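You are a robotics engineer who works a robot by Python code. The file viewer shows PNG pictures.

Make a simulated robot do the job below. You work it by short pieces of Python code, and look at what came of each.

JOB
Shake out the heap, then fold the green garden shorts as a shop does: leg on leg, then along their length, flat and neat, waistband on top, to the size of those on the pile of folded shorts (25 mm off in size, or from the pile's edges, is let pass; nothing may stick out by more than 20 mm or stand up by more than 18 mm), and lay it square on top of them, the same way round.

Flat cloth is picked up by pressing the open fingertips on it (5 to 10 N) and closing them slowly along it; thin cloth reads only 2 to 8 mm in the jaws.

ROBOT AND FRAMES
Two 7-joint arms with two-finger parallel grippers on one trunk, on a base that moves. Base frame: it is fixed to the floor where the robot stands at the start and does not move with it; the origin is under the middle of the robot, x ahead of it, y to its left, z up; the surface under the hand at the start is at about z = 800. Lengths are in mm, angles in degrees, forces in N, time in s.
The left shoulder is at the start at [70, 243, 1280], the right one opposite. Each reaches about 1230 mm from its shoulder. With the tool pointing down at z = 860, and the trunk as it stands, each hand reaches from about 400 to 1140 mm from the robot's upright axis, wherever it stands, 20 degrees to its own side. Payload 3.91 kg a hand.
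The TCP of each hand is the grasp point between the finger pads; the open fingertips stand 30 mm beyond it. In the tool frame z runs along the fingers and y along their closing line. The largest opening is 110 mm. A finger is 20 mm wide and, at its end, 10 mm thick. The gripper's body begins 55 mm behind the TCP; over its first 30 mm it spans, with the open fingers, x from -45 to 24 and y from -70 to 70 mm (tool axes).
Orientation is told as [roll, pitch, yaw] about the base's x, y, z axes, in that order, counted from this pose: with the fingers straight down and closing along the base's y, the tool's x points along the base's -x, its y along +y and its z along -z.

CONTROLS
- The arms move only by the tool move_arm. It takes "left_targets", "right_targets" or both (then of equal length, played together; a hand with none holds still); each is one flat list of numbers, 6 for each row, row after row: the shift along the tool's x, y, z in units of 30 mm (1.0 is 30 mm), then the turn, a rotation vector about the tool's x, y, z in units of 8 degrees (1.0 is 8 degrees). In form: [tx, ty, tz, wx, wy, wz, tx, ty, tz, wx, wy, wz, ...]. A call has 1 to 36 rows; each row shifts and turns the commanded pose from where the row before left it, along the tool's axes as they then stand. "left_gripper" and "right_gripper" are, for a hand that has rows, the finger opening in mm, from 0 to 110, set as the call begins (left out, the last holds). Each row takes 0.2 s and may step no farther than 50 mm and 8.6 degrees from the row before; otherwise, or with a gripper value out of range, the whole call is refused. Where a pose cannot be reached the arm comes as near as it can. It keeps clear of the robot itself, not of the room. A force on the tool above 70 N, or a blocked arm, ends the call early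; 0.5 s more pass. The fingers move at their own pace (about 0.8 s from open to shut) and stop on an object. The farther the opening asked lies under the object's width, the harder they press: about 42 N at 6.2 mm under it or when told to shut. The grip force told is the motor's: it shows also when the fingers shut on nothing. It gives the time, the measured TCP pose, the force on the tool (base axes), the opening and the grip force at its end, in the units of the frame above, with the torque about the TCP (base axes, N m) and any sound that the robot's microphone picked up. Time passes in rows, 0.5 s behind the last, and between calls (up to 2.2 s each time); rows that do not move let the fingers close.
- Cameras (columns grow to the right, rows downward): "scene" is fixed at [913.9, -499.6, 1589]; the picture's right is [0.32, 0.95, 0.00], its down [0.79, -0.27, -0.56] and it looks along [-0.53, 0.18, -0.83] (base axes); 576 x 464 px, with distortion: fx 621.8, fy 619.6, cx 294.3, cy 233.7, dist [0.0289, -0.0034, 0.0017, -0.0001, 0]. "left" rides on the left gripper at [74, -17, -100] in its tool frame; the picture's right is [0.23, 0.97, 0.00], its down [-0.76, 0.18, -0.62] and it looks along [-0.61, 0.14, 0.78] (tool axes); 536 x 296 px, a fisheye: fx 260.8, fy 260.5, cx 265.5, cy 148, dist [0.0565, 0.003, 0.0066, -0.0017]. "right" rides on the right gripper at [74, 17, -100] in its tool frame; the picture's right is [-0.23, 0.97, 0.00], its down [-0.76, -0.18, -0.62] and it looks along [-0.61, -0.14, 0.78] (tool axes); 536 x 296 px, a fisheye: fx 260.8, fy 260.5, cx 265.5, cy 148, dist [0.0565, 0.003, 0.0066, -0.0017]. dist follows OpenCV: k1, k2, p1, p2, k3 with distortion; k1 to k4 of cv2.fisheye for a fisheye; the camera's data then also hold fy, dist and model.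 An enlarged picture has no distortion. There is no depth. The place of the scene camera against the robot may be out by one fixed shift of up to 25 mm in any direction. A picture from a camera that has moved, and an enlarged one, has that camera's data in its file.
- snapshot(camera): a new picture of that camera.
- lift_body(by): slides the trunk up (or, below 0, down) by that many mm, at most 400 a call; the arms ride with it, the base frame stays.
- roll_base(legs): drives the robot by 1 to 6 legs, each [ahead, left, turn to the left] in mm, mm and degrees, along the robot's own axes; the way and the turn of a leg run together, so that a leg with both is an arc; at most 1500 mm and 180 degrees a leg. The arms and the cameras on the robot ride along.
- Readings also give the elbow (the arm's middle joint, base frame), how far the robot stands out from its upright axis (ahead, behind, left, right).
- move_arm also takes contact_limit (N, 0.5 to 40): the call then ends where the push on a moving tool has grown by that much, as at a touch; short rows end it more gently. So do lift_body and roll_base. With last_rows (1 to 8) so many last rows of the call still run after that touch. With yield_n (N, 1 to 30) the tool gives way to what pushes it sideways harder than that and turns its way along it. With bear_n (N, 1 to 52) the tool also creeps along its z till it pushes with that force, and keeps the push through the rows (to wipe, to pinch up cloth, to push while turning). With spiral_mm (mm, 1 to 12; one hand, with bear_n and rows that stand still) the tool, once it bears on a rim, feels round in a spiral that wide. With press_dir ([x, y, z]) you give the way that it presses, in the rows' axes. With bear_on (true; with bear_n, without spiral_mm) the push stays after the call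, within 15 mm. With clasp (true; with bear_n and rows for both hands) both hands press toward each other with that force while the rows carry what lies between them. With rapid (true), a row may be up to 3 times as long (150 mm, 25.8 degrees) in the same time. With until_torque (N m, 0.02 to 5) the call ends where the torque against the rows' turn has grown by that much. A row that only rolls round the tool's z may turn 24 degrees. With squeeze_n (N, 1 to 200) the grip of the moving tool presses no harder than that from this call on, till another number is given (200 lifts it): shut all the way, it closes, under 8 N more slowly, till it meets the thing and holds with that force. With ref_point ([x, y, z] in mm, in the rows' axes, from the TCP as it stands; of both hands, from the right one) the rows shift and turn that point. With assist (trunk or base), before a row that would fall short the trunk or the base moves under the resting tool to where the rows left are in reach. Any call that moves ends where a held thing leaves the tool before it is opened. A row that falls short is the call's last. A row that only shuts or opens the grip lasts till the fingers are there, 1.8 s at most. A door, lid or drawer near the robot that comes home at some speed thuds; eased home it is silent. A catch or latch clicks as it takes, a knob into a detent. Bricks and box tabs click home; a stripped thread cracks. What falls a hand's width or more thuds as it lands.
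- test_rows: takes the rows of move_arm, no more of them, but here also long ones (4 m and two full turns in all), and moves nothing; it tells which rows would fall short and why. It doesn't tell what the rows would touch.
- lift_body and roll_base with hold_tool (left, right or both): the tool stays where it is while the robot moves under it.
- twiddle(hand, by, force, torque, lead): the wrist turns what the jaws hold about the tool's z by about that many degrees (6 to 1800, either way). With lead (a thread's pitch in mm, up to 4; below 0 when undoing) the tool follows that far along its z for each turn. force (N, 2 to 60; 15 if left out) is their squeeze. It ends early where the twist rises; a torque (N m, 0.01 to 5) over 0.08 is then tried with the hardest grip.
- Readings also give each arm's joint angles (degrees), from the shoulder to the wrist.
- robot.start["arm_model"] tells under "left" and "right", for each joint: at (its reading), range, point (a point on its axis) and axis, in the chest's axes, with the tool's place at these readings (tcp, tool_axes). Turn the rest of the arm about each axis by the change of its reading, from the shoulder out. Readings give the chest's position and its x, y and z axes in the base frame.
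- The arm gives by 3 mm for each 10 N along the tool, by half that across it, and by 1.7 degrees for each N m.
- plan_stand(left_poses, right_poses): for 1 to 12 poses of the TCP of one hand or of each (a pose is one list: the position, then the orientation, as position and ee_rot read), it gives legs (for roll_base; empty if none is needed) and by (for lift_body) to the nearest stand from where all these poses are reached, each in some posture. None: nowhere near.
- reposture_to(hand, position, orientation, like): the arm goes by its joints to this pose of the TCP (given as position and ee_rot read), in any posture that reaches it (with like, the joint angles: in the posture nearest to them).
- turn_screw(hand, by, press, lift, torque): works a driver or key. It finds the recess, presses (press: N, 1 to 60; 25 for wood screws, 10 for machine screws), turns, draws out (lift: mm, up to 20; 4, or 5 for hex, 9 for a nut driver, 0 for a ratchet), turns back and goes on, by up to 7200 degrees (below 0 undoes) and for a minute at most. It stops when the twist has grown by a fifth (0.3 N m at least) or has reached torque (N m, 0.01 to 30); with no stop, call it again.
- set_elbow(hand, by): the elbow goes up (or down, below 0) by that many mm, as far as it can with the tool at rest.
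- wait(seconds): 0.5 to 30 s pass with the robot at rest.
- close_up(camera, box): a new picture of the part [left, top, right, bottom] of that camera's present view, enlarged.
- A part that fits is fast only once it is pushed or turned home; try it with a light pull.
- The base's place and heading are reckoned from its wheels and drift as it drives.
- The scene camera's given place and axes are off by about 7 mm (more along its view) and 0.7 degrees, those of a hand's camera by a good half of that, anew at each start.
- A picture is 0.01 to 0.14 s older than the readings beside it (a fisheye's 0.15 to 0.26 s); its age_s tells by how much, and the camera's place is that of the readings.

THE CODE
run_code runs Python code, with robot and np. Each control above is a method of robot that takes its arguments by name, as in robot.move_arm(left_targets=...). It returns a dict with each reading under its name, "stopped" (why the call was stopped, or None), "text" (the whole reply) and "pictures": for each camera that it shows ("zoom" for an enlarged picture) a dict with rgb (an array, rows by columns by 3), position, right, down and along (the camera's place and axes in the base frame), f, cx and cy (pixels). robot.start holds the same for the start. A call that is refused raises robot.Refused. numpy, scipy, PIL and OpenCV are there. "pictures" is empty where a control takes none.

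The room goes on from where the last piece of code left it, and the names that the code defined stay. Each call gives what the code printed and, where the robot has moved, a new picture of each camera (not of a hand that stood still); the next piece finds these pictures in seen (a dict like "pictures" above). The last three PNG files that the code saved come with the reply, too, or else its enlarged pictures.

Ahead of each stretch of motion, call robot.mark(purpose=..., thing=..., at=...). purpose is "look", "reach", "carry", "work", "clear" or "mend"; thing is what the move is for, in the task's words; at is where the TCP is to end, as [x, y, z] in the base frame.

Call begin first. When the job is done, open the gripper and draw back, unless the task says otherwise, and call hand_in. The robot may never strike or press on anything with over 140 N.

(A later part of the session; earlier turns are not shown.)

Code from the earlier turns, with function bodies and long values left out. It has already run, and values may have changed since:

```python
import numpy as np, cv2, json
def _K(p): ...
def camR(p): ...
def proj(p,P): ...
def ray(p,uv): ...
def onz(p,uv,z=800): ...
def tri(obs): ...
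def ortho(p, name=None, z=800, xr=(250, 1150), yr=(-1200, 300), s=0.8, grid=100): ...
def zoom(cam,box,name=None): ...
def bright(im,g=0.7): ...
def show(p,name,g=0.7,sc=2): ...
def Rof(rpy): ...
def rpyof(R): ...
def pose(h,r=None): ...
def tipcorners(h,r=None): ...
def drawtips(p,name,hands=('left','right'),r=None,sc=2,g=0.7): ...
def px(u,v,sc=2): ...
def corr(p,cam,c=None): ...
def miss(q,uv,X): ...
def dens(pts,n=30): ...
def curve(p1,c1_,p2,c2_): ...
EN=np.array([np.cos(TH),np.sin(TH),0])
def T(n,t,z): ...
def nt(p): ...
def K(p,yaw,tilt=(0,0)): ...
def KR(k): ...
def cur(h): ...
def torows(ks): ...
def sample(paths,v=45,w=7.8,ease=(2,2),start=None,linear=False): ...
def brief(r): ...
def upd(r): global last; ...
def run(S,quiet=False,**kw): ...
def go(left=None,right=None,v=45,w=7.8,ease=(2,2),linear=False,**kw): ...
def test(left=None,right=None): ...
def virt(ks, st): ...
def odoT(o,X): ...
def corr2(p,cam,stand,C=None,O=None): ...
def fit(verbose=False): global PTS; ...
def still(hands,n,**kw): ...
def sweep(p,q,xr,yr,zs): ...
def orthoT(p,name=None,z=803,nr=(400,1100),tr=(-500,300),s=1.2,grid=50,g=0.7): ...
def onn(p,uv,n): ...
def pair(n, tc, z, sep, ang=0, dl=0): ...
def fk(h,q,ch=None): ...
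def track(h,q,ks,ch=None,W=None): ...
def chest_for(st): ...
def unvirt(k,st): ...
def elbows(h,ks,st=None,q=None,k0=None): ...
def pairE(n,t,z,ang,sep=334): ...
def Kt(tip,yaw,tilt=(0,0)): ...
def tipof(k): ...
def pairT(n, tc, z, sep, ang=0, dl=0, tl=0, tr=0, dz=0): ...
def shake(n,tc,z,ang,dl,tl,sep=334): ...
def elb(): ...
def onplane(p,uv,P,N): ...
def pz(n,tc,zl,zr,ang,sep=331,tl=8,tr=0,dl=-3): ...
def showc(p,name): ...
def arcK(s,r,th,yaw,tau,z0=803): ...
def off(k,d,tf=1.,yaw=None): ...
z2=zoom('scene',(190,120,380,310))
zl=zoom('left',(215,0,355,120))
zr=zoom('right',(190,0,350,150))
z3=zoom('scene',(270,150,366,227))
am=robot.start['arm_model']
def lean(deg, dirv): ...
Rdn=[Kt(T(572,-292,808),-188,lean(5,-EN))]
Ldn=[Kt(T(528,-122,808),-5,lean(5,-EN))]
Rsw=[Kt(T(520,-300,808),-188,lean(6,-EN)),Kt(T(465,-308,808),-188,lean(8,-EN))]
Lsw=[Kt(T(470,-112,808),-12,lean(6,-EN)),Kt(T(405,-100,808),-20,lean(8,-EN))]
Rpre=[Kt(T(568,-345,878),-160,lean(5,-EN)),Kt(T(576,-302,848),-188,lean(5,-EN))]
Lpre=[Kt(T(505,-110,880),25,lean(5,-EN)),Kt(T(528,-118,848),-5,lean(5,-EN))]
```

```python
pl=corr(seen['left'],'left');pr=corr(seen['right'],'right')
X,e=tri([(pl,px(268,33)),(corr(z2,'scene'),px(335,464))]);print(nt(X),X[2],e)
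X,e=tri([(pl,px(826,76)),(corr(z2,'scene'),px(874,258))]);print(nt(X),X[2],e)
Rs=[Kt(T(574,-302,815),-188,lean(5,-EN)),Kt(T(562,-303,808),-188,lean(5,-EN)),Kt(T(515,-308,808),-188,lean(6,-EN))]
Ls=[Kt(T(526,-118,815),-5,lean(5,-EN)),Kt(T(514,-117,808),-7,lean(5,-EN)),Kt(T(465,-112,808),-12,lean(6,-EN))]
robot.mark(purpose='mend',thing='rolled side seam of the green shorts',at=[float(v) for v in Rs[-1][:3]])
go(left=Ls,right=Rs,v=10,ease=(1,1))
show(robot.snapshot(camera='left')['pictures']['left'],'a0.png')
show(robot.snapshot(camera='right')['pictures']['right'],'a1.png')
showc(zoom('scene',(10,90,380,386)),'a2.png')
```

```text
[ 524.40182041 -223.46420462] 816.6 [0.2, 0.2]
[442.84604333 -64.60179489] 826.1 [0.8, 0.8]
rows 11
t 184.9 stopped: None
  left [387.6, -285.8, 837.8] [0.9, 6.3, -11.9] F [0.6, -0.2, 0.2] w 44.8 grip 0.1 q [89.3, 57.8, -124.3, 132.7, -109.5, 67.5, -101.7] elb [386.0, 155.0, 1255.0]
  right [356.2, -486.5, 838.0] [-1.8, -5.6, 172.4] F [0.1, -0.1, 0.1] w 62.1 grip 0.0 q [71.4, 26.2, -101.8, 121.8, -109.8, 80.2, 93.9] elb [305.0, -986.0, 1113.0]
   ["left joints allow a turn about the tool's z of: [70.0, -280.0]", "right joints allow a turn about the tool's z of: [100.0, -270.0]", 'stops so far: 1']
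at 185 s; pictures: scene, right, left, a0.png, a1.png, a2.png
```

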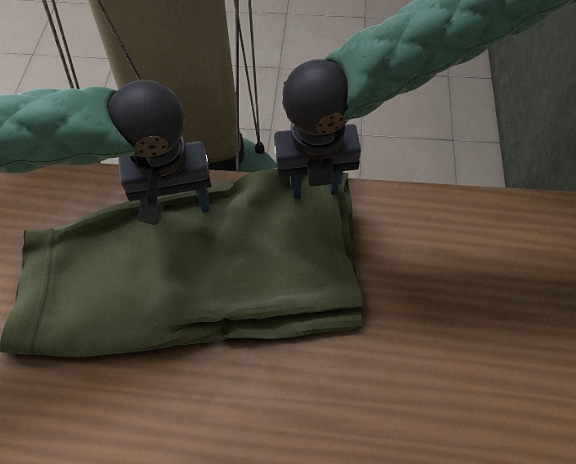

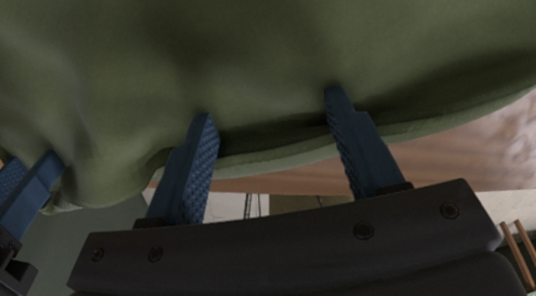

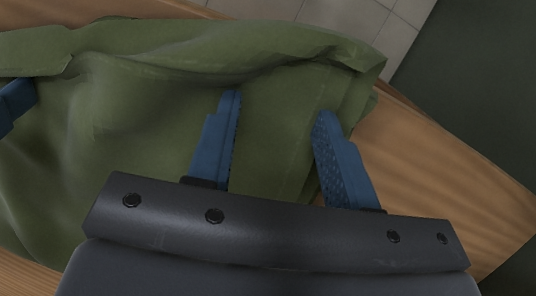

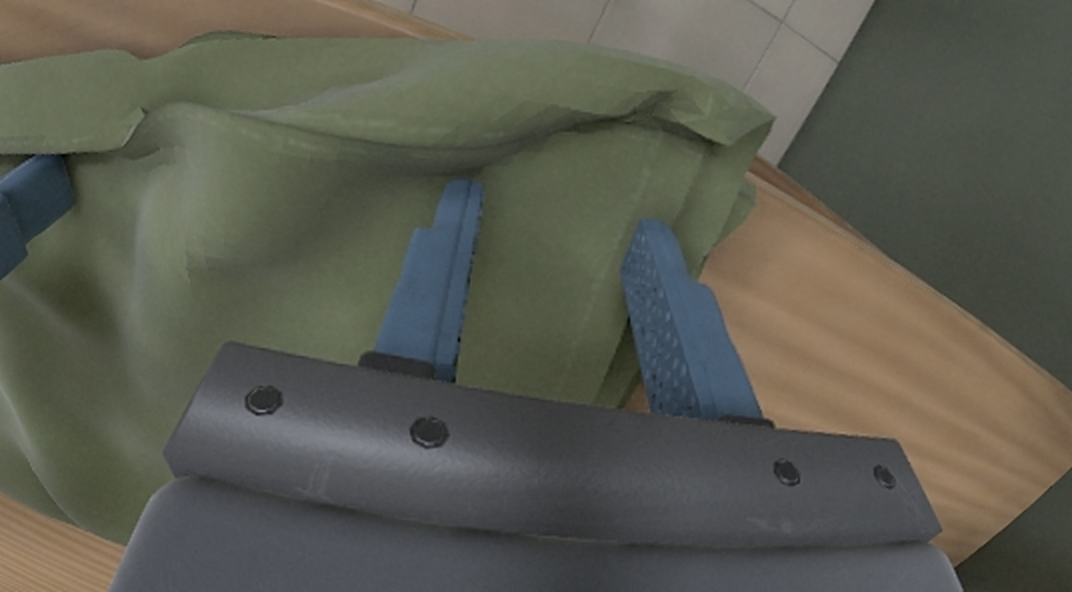

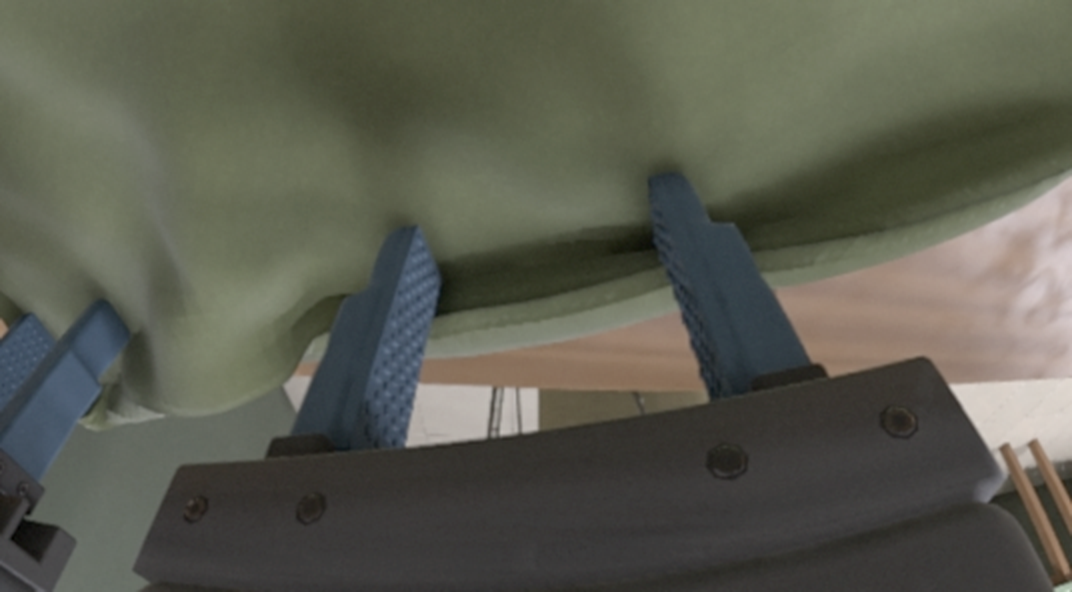

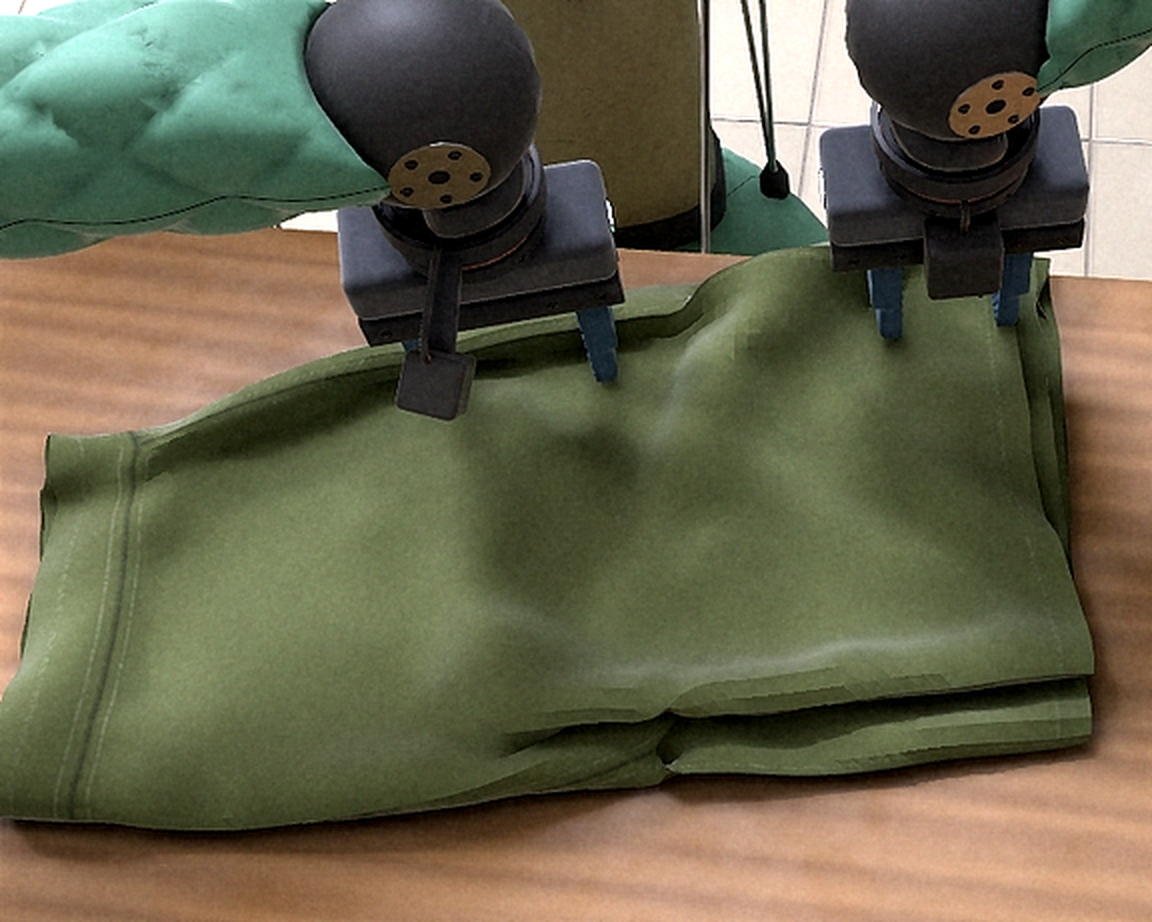

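```python
s2=zoom('scene',(0,100,380,400))
orthoT(corr(s2,'scene'),'a0.png',z=812,nr=(380,800),tr=(-560,20),s=2,g=0.6)
zl=zoom('left',(0,0,200,200)); showc(zl,'a1.png')
zl2=zoom('left',(200,0,400,200)); showc(zl2,'a2.png')
```

```text
at 185 s; pictures: a0.png, a1.png, a2.png
```

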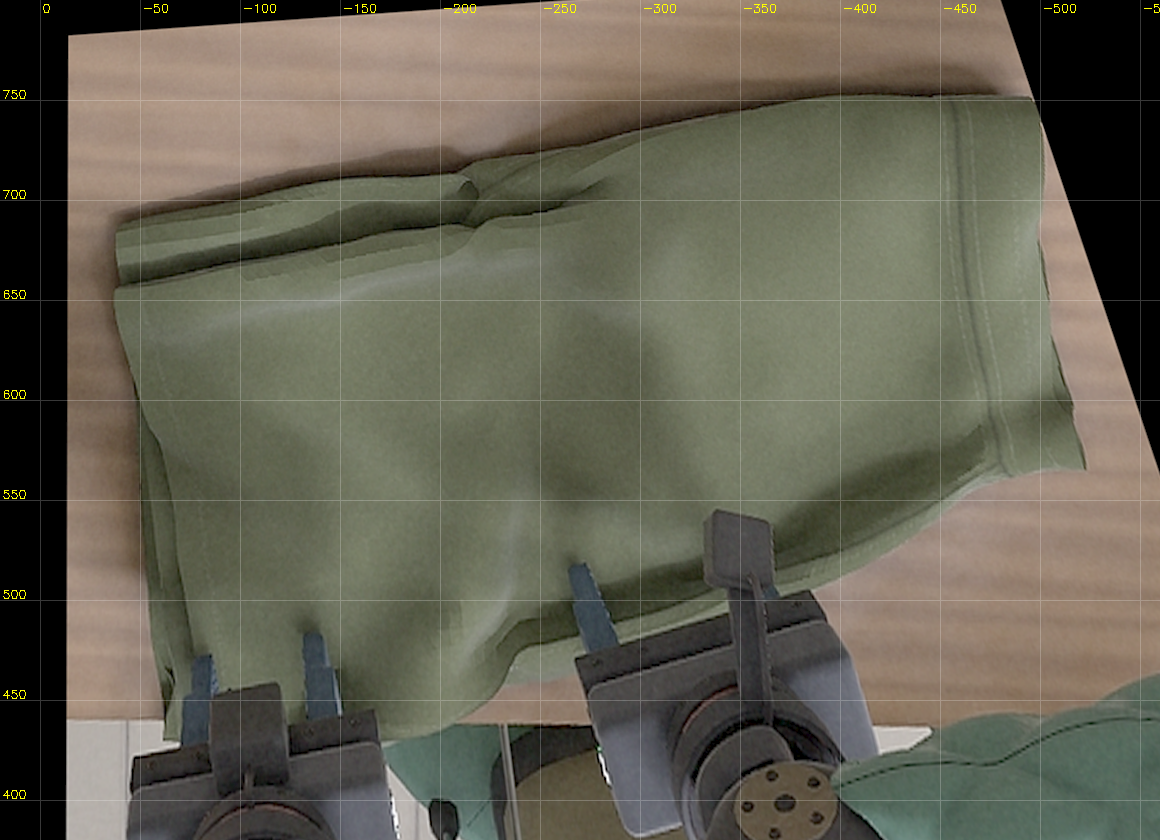

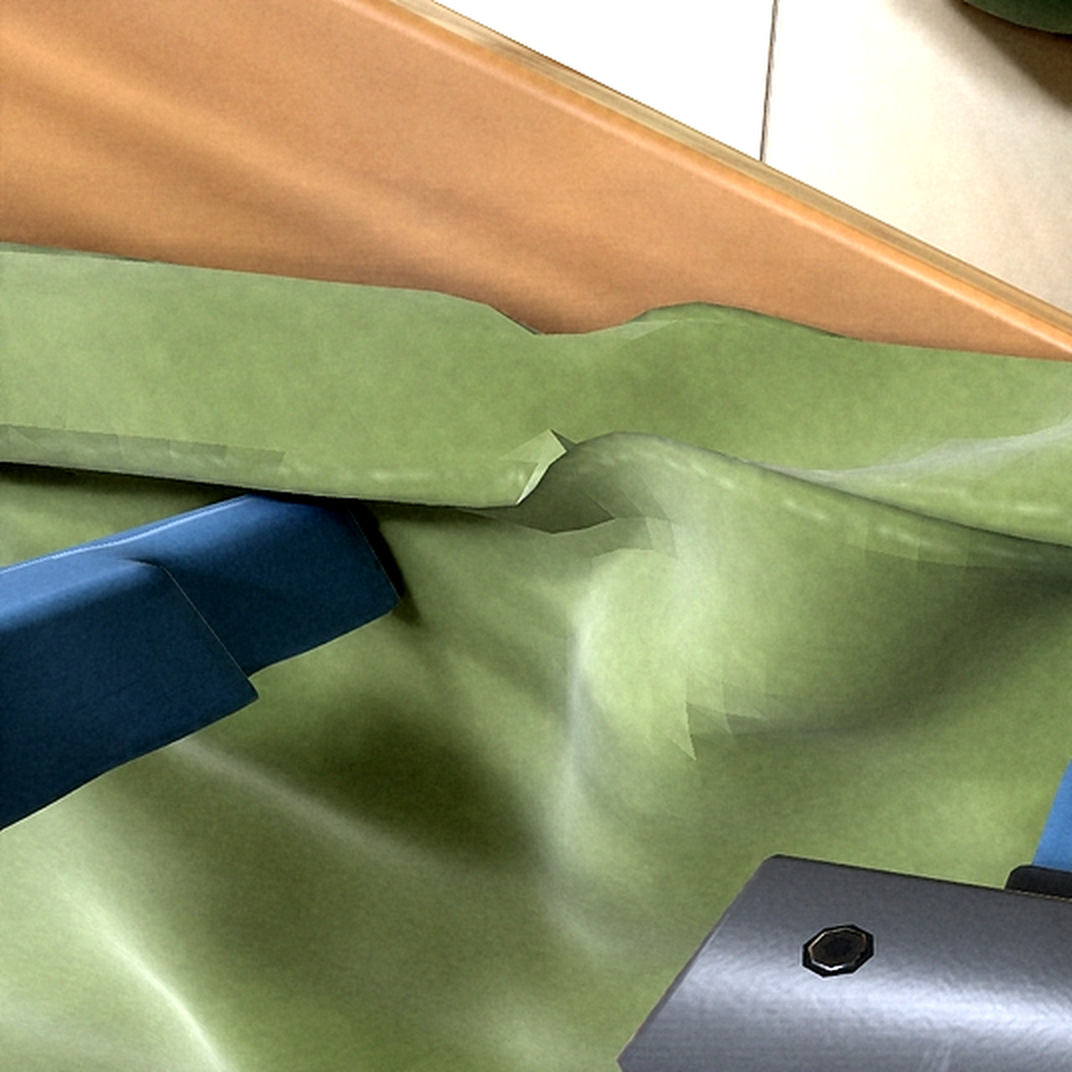

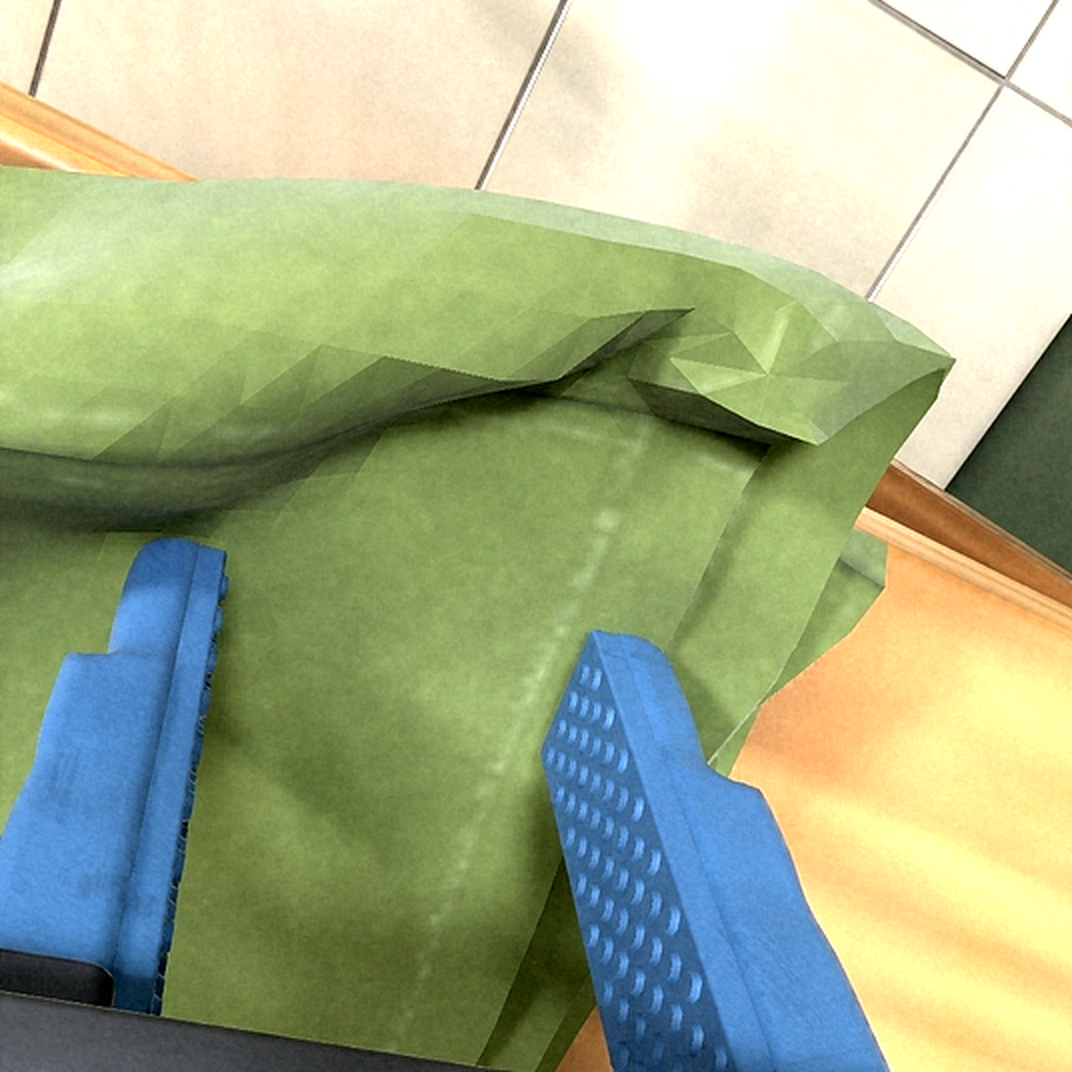

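```python
c2=corr(zl2,'left');c1=corr(zl,'left')
def rep(p,pts,zs=(805,815,825)):
    for nm,uv in pts.items():
        print(nm,[tuple(nt(onz(p,px(*uv),z)[0]).round().astype(int).tolist()) for z in zs])
rep(c2,{'seam end':(765,447),'loop a':(820,440),'loop top':(950,362),'loop b':(938,398),'low leg corner':(885,545),'low leg seam':(883,585),'seam mid':(300,450),'seam 0':(0,455),'outer':(400,185),'outer0':(0,168)})
rep(c1,{'flap tip':(520,500),'seam':(620,432),'outer':(400,290),'outer2':(700,302),'notch':(560,333),'seamL':(0,462)})
orthoT(corr(seen['left'],'left'),'a0.png',z=815,nr=(370,700),tr=(-400,0),s=2.6,g=0.7)
showc(zoom('scene',(290,160,380,232)),'a1.png')
showc(zoom('scene',(200,270,380,380)),'a2.png')
```

```text
seam end [(424, -82), (423, -87), (422, -92)]
loop a [(421, -77), (420, -82), (420, -87)]
loop top [(408, -68), (408, -74), (408, -80)]
loop b [(412, -67), (412, -73), (412, -79)]
low leg corner [(428, -61), (427, -68), (426, -74)]
low leg seam [(433, -58), (431, -65), (430, -71)]
seam mid [(446, -132), (444, -134), (441, -135)]
seam 0 [(461, -164), (457, -163), (453, -162)]
outer [(417, -133), (417, -135), (416, -136)]
outer0 [(432, -172), (431, -170), (429, -168)]
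flap tip [(488, -247), (482, -240), (477, -233)]
seam [(470, -232), (465, -227), (461, -221)]
outer [(461, -261), (458, -253), (454, -245)]
outer2 [(445, -222), (443, -217), (441, -211)]
notch [(458, -241), (455, -234), (451, -227)]
seamL [(513, -321), (506, -308), (498, -296)]
at 185 s; pictures: a0.png, a1.png, a2.png
```

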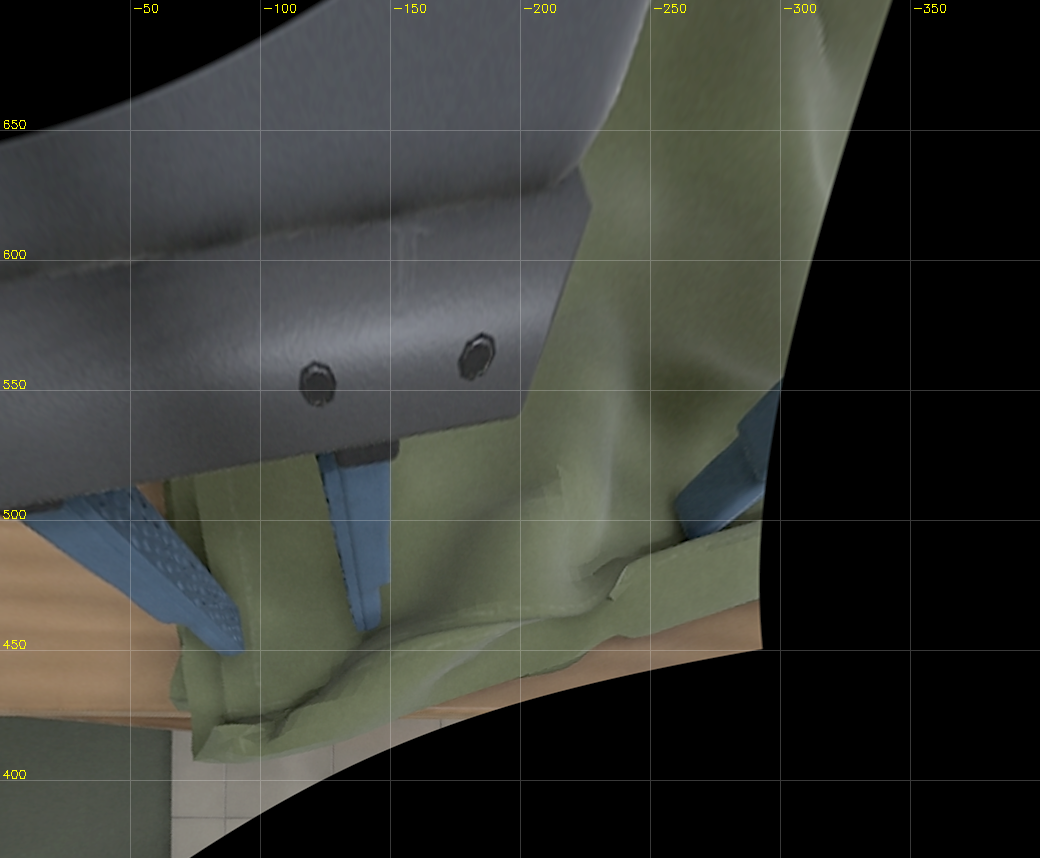

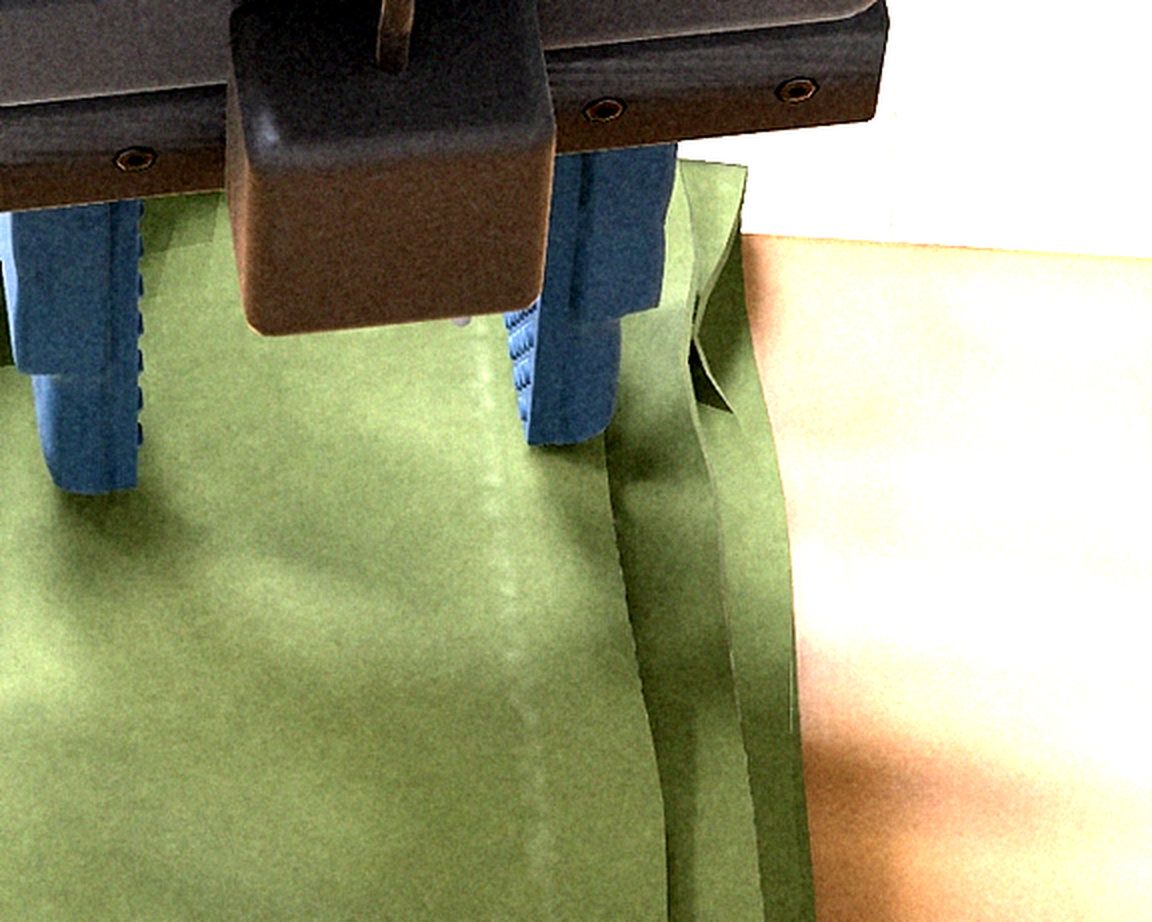

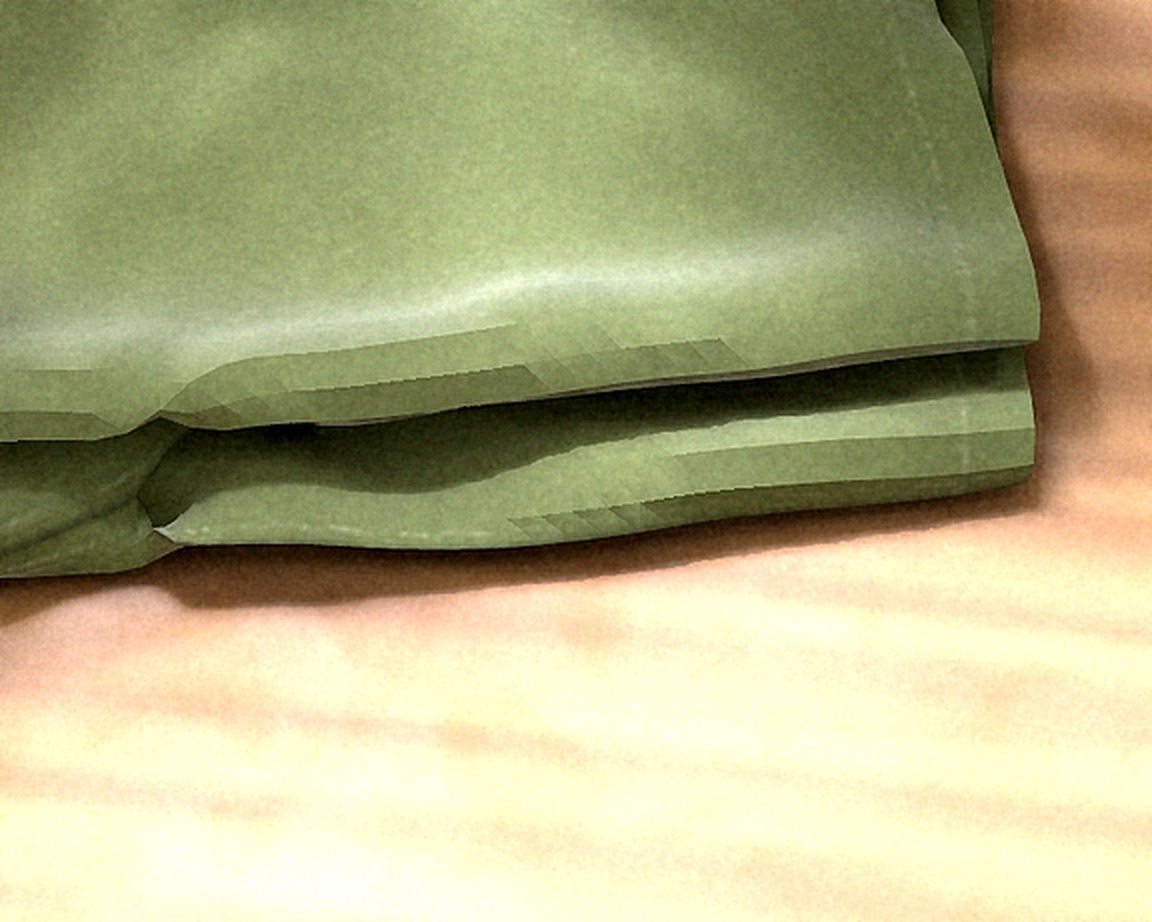

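```python
kl=cur('left')
Lp=[off(kl,np.array([2,0,35.])),Kt(T(540,-125,872),-14,lean(3,-EN)),Kt(T(640,-175,872),-15.5),Kt(T(672,-226,845),-15.5)]
Ld=[Kt(T(674,-228,813),-15.5),Kt(T(690,-229,810),-15.5)]
r=test(left=Lp+Ld);print(elbows('left',Lp+Ld))
if 'every row' in r['text']:
    robot.mark(purpose='mend',thing='hold the green shorts at the crotch edge',at=[float(v) for v in Ld[-1][:3]])
    go(left=Lp,left_gripper=56,v=40)
    show(robot.snapshot(camera='left')['pictures']['left'],'a0.png')
    orthoT(corr(zoom('scene',(0,100,380,400)),'scene'),'a1.png',z=812,nr=(380,800),tr=(-560,20),s=2,g=0.6)
```

```text
every row is in reach
[(304, 1264), (294, 1282), (258, 1282), (207, 1263), (176, 1245), (170, 1243)]
rows 10
t 187.4 stopped: None
  left [529.2, -472.1, 874.9] [0.5, -0.3, -15.3] F [0.1, -0.2, 0.1] w 55.9 grip 0.1 q [91.1, 37.0, -115.4, 114.5, -101.0, 67.6, -103.5] elb [492.0, -13.0, 1271.0]
  right [356.3, -486.6, 838.2] [-1.8, -5.6, 172.4] F [0.0, 0.0, 0.0] w 62.1 grip 0.2 q [71.5, 26.0, -101.7, 121.9, -109.8, 80.4, 94.2] elb [306.0, -985.0, 1112.0]
   ["left joints allow a turn about the tool's z of: [60.0, -280.0]", 'stops so far: 1']
at 187 s; pictures: scene, left, a0.png, a1.png
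```

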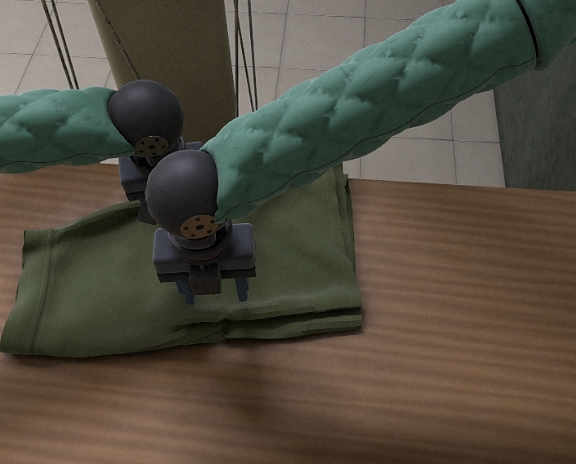

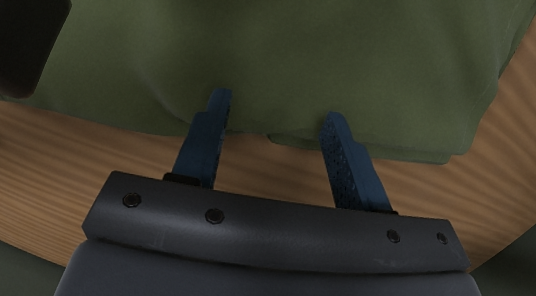

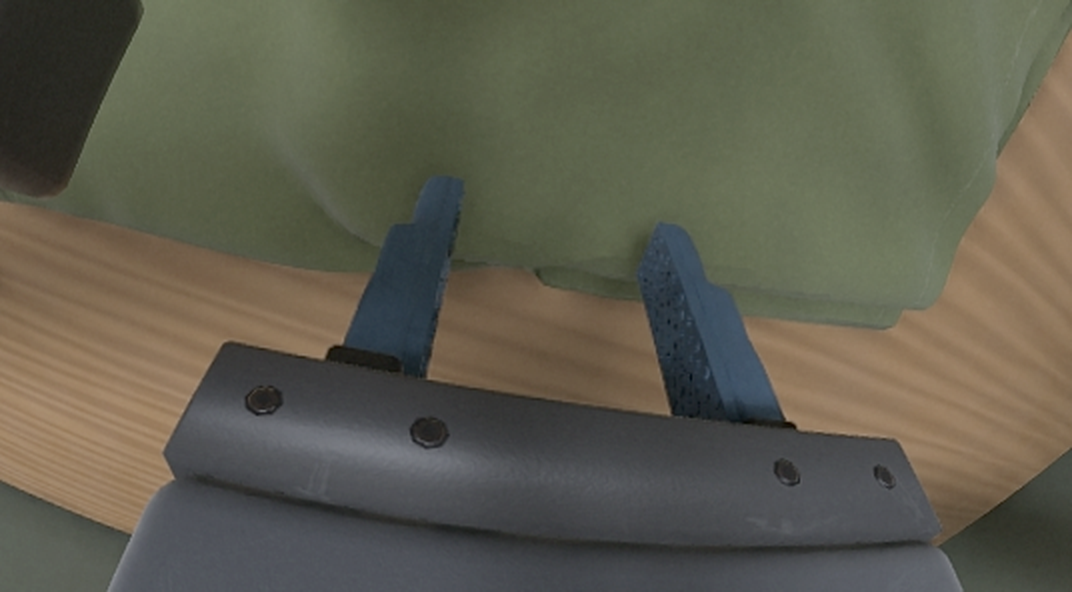

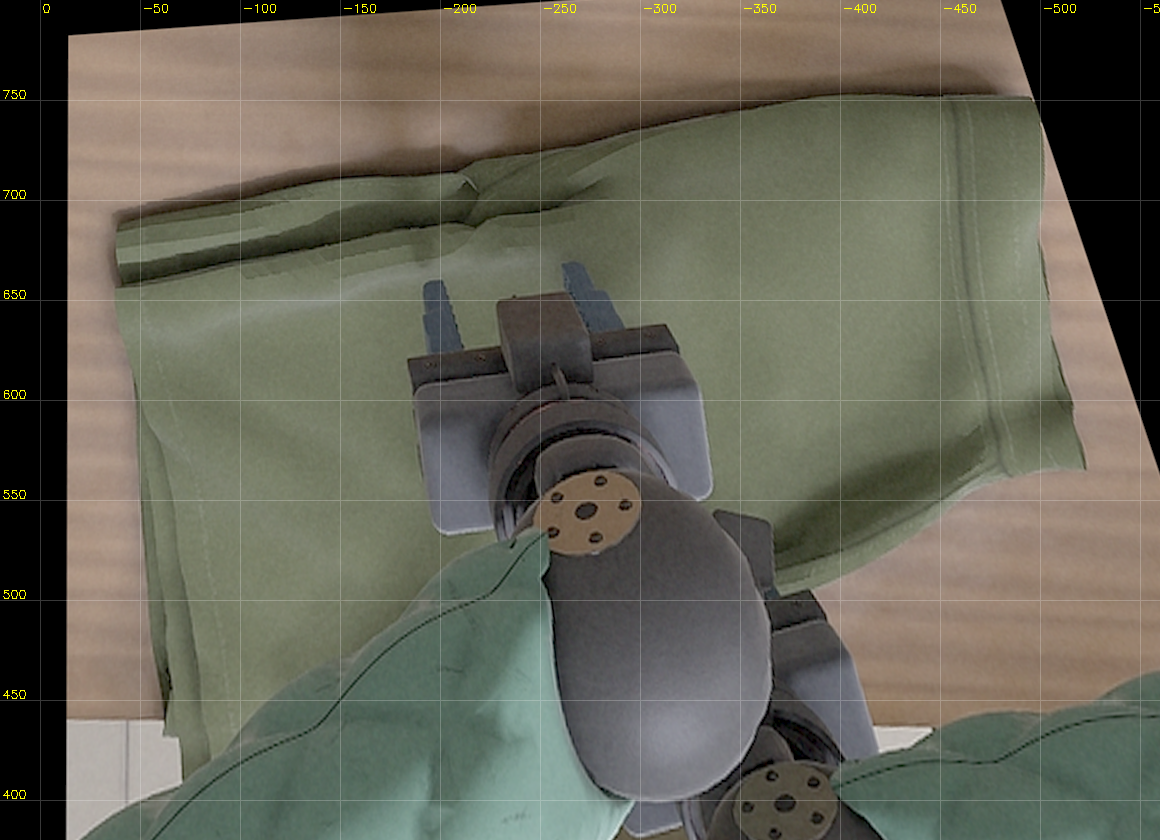

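```python
Ld=[Kt(T(674,-227,816),-15.5),Kt(T(681,-228,810),-15.5),Kt(T(690,-229,808),-15.5)]
robot.mark(purpose='mend',thing='hold the green shorts at the crotch edge',at=[float(v) for v in Ld[-1][:3]])
go(left=Ld,v=11,ease=(1,1))
still(['left'],4,bear_n=7,bear_on=True)
Rs=[Kt(T(490,-311,809),-188,lean(7,-EN)),Kt(T(470,-314,809),-188,lean(8,-EN))]
robot.mark(purpose='mend',thing='rolled side seam of the green shorts',at=[float(v) for v in Rs[-1][:3]])
go(right=Rs,v=9,ease=(1,1))
show(robot.snapshot(camera='left')['pictures']['left'],'a0.png')
show(robot.snapshot(camera='right')['pictures']['right'],'a1.png')
orthoT(corr(zoom('scene',(0,100,380,400)),'scene'),'a2.png',z=812,nr=(380,800),tr=(-560,20),s=2,g=0.6)
```

```text
rows 6
t 189.0 stopped: None
  left [545.7, -480.1, 838.2] [-0.2, 0.4, -15.8] F [-0.5, 0.6, 0.5] w 55.9 grip 0.0 q [88.1, 35.5, -115.5, 110.0, -101.5, 65.6, -106.4] elb [496.0, -27.0, 1247.0]
  right [356.3, -486.7, 838.1] [-1.9, -5.6, 172.4] F [0.2, -0.2, 0.1] w 62.1 grip 0.0 q [71.5, 26.1, -101.7, 121.9, -109.8, 80.4, 94.1] elb [306.0, -985.0, 1112.0]
   ["left joints allow a turn about the tool's z of: [60.0, -280.0]", 'stops so far: 1']
t 190.2 stopped: None
  left [545.4, -479.9, 835.1] [-0.3, 0.2, -15.9] F [-0.3, 1.1, 6.5] w 55.6 grip 0.0 q [87.8, 35.5, -115.5, 109.9, -101.8, 65.3, -106.3] elb [496.0, -27.0, 1245.0]
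  right [356.2, -486.8, 838.0] [-1.9, -5.6, 172.4] F [0.0, -0.4, 0.0] w 62.1 grip 0.0 q [71.5, 26.1, -101.7, 121.9, -109.8, 80.3, 94.1] elb [305.0, -985.0, 1112.0]
   ["left joints allow a turn about the tool's z of: [60.0, -290.0]", 'stops so far: 1']
rows 6
t 191.7 stopped: None
  left [545.5, -479.6, 834.9] [-0.3, 0.2, -15.9] F [-1.1, -0.4, 6.3] w 55.6 grip 0.0 q [87.7, 35.5, -115.6, 109.8, -102.0, 65.2, -106.4] elb [496.0, -27.0, 1246.0]
  right [313.8, -473.7, 839.3] [-1.7, -7.8, 171.9] F [0.5, -0.4, 0.4] w 62.1 grip 0.0 q [70.2, 25.2, -102.5, 125.0, -109.8, 81.1, 98.5] elb [306.0, -976.9, 1102.0]
   ["right joints allow a turn about the tool's z of: [90.0, -280.0]", 'stops so far: 1']
at 192 s; pictures: scene, right, left, a0.png, a1.png, a2.png
```

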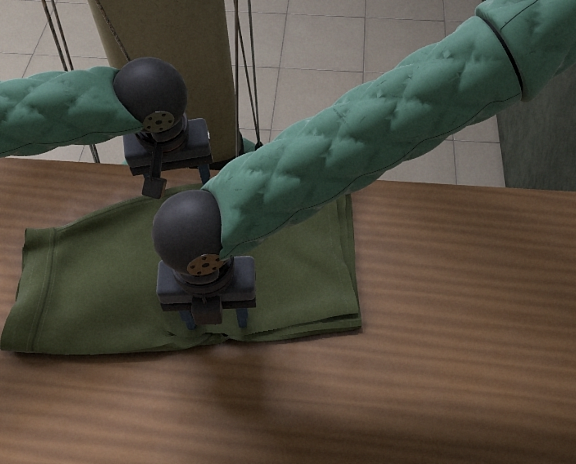

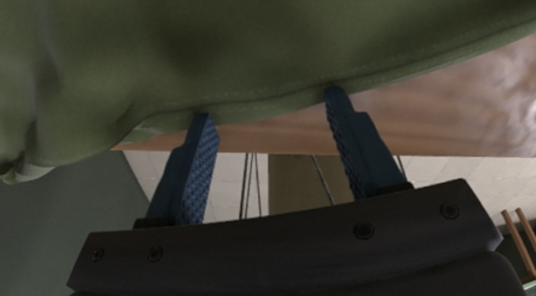

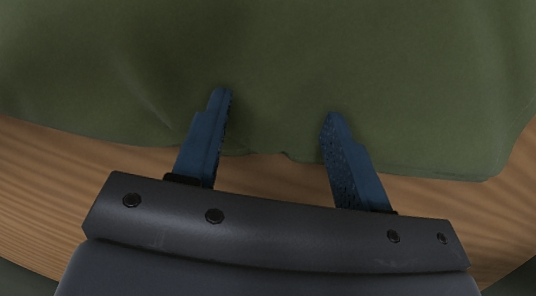

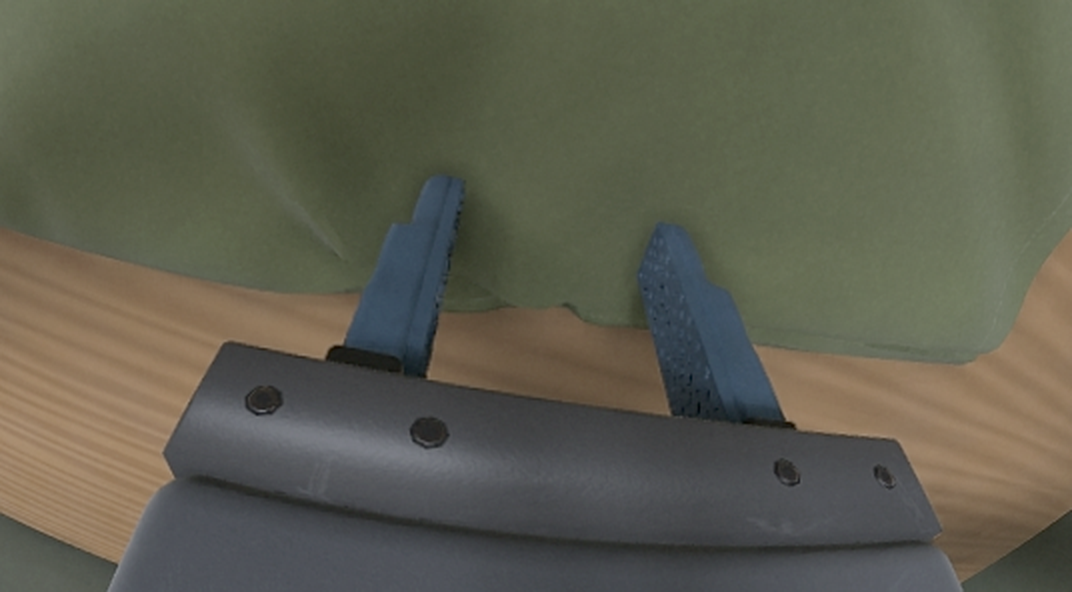

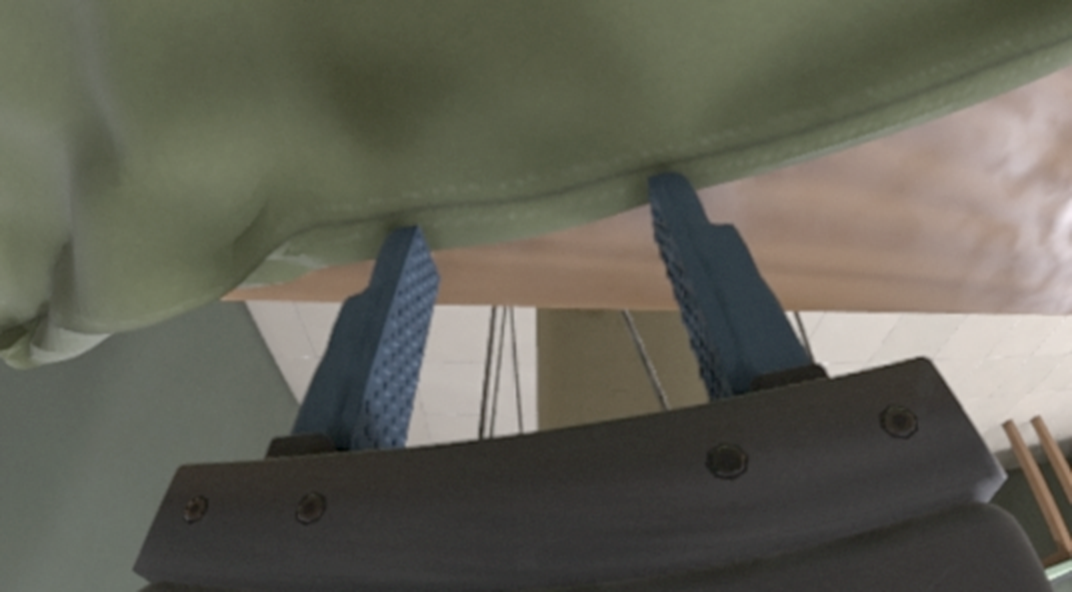

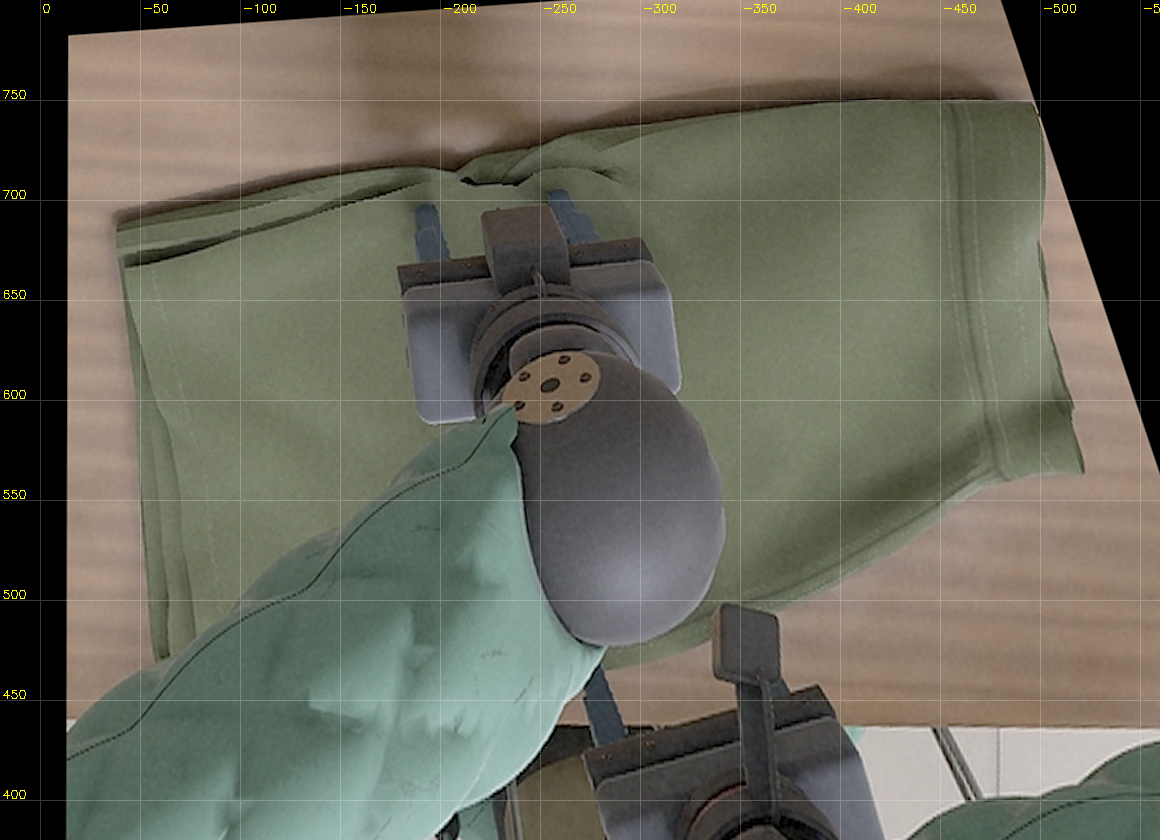

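```python
zr=zoom('right',(0,20,220,240)); showc(zr,'a0.png')
zr2=zoom('right',(300,0,536,200)); showc(zr2,'a1.png')
orthoT(corr(seen['right'],'right'),'a2.png',z=813,nr=(370,700),tr=(-520,0),s=2.2,g=0.55)
```

```text
at 192 s; pictures: a0.png, a1.png, a2.png
```

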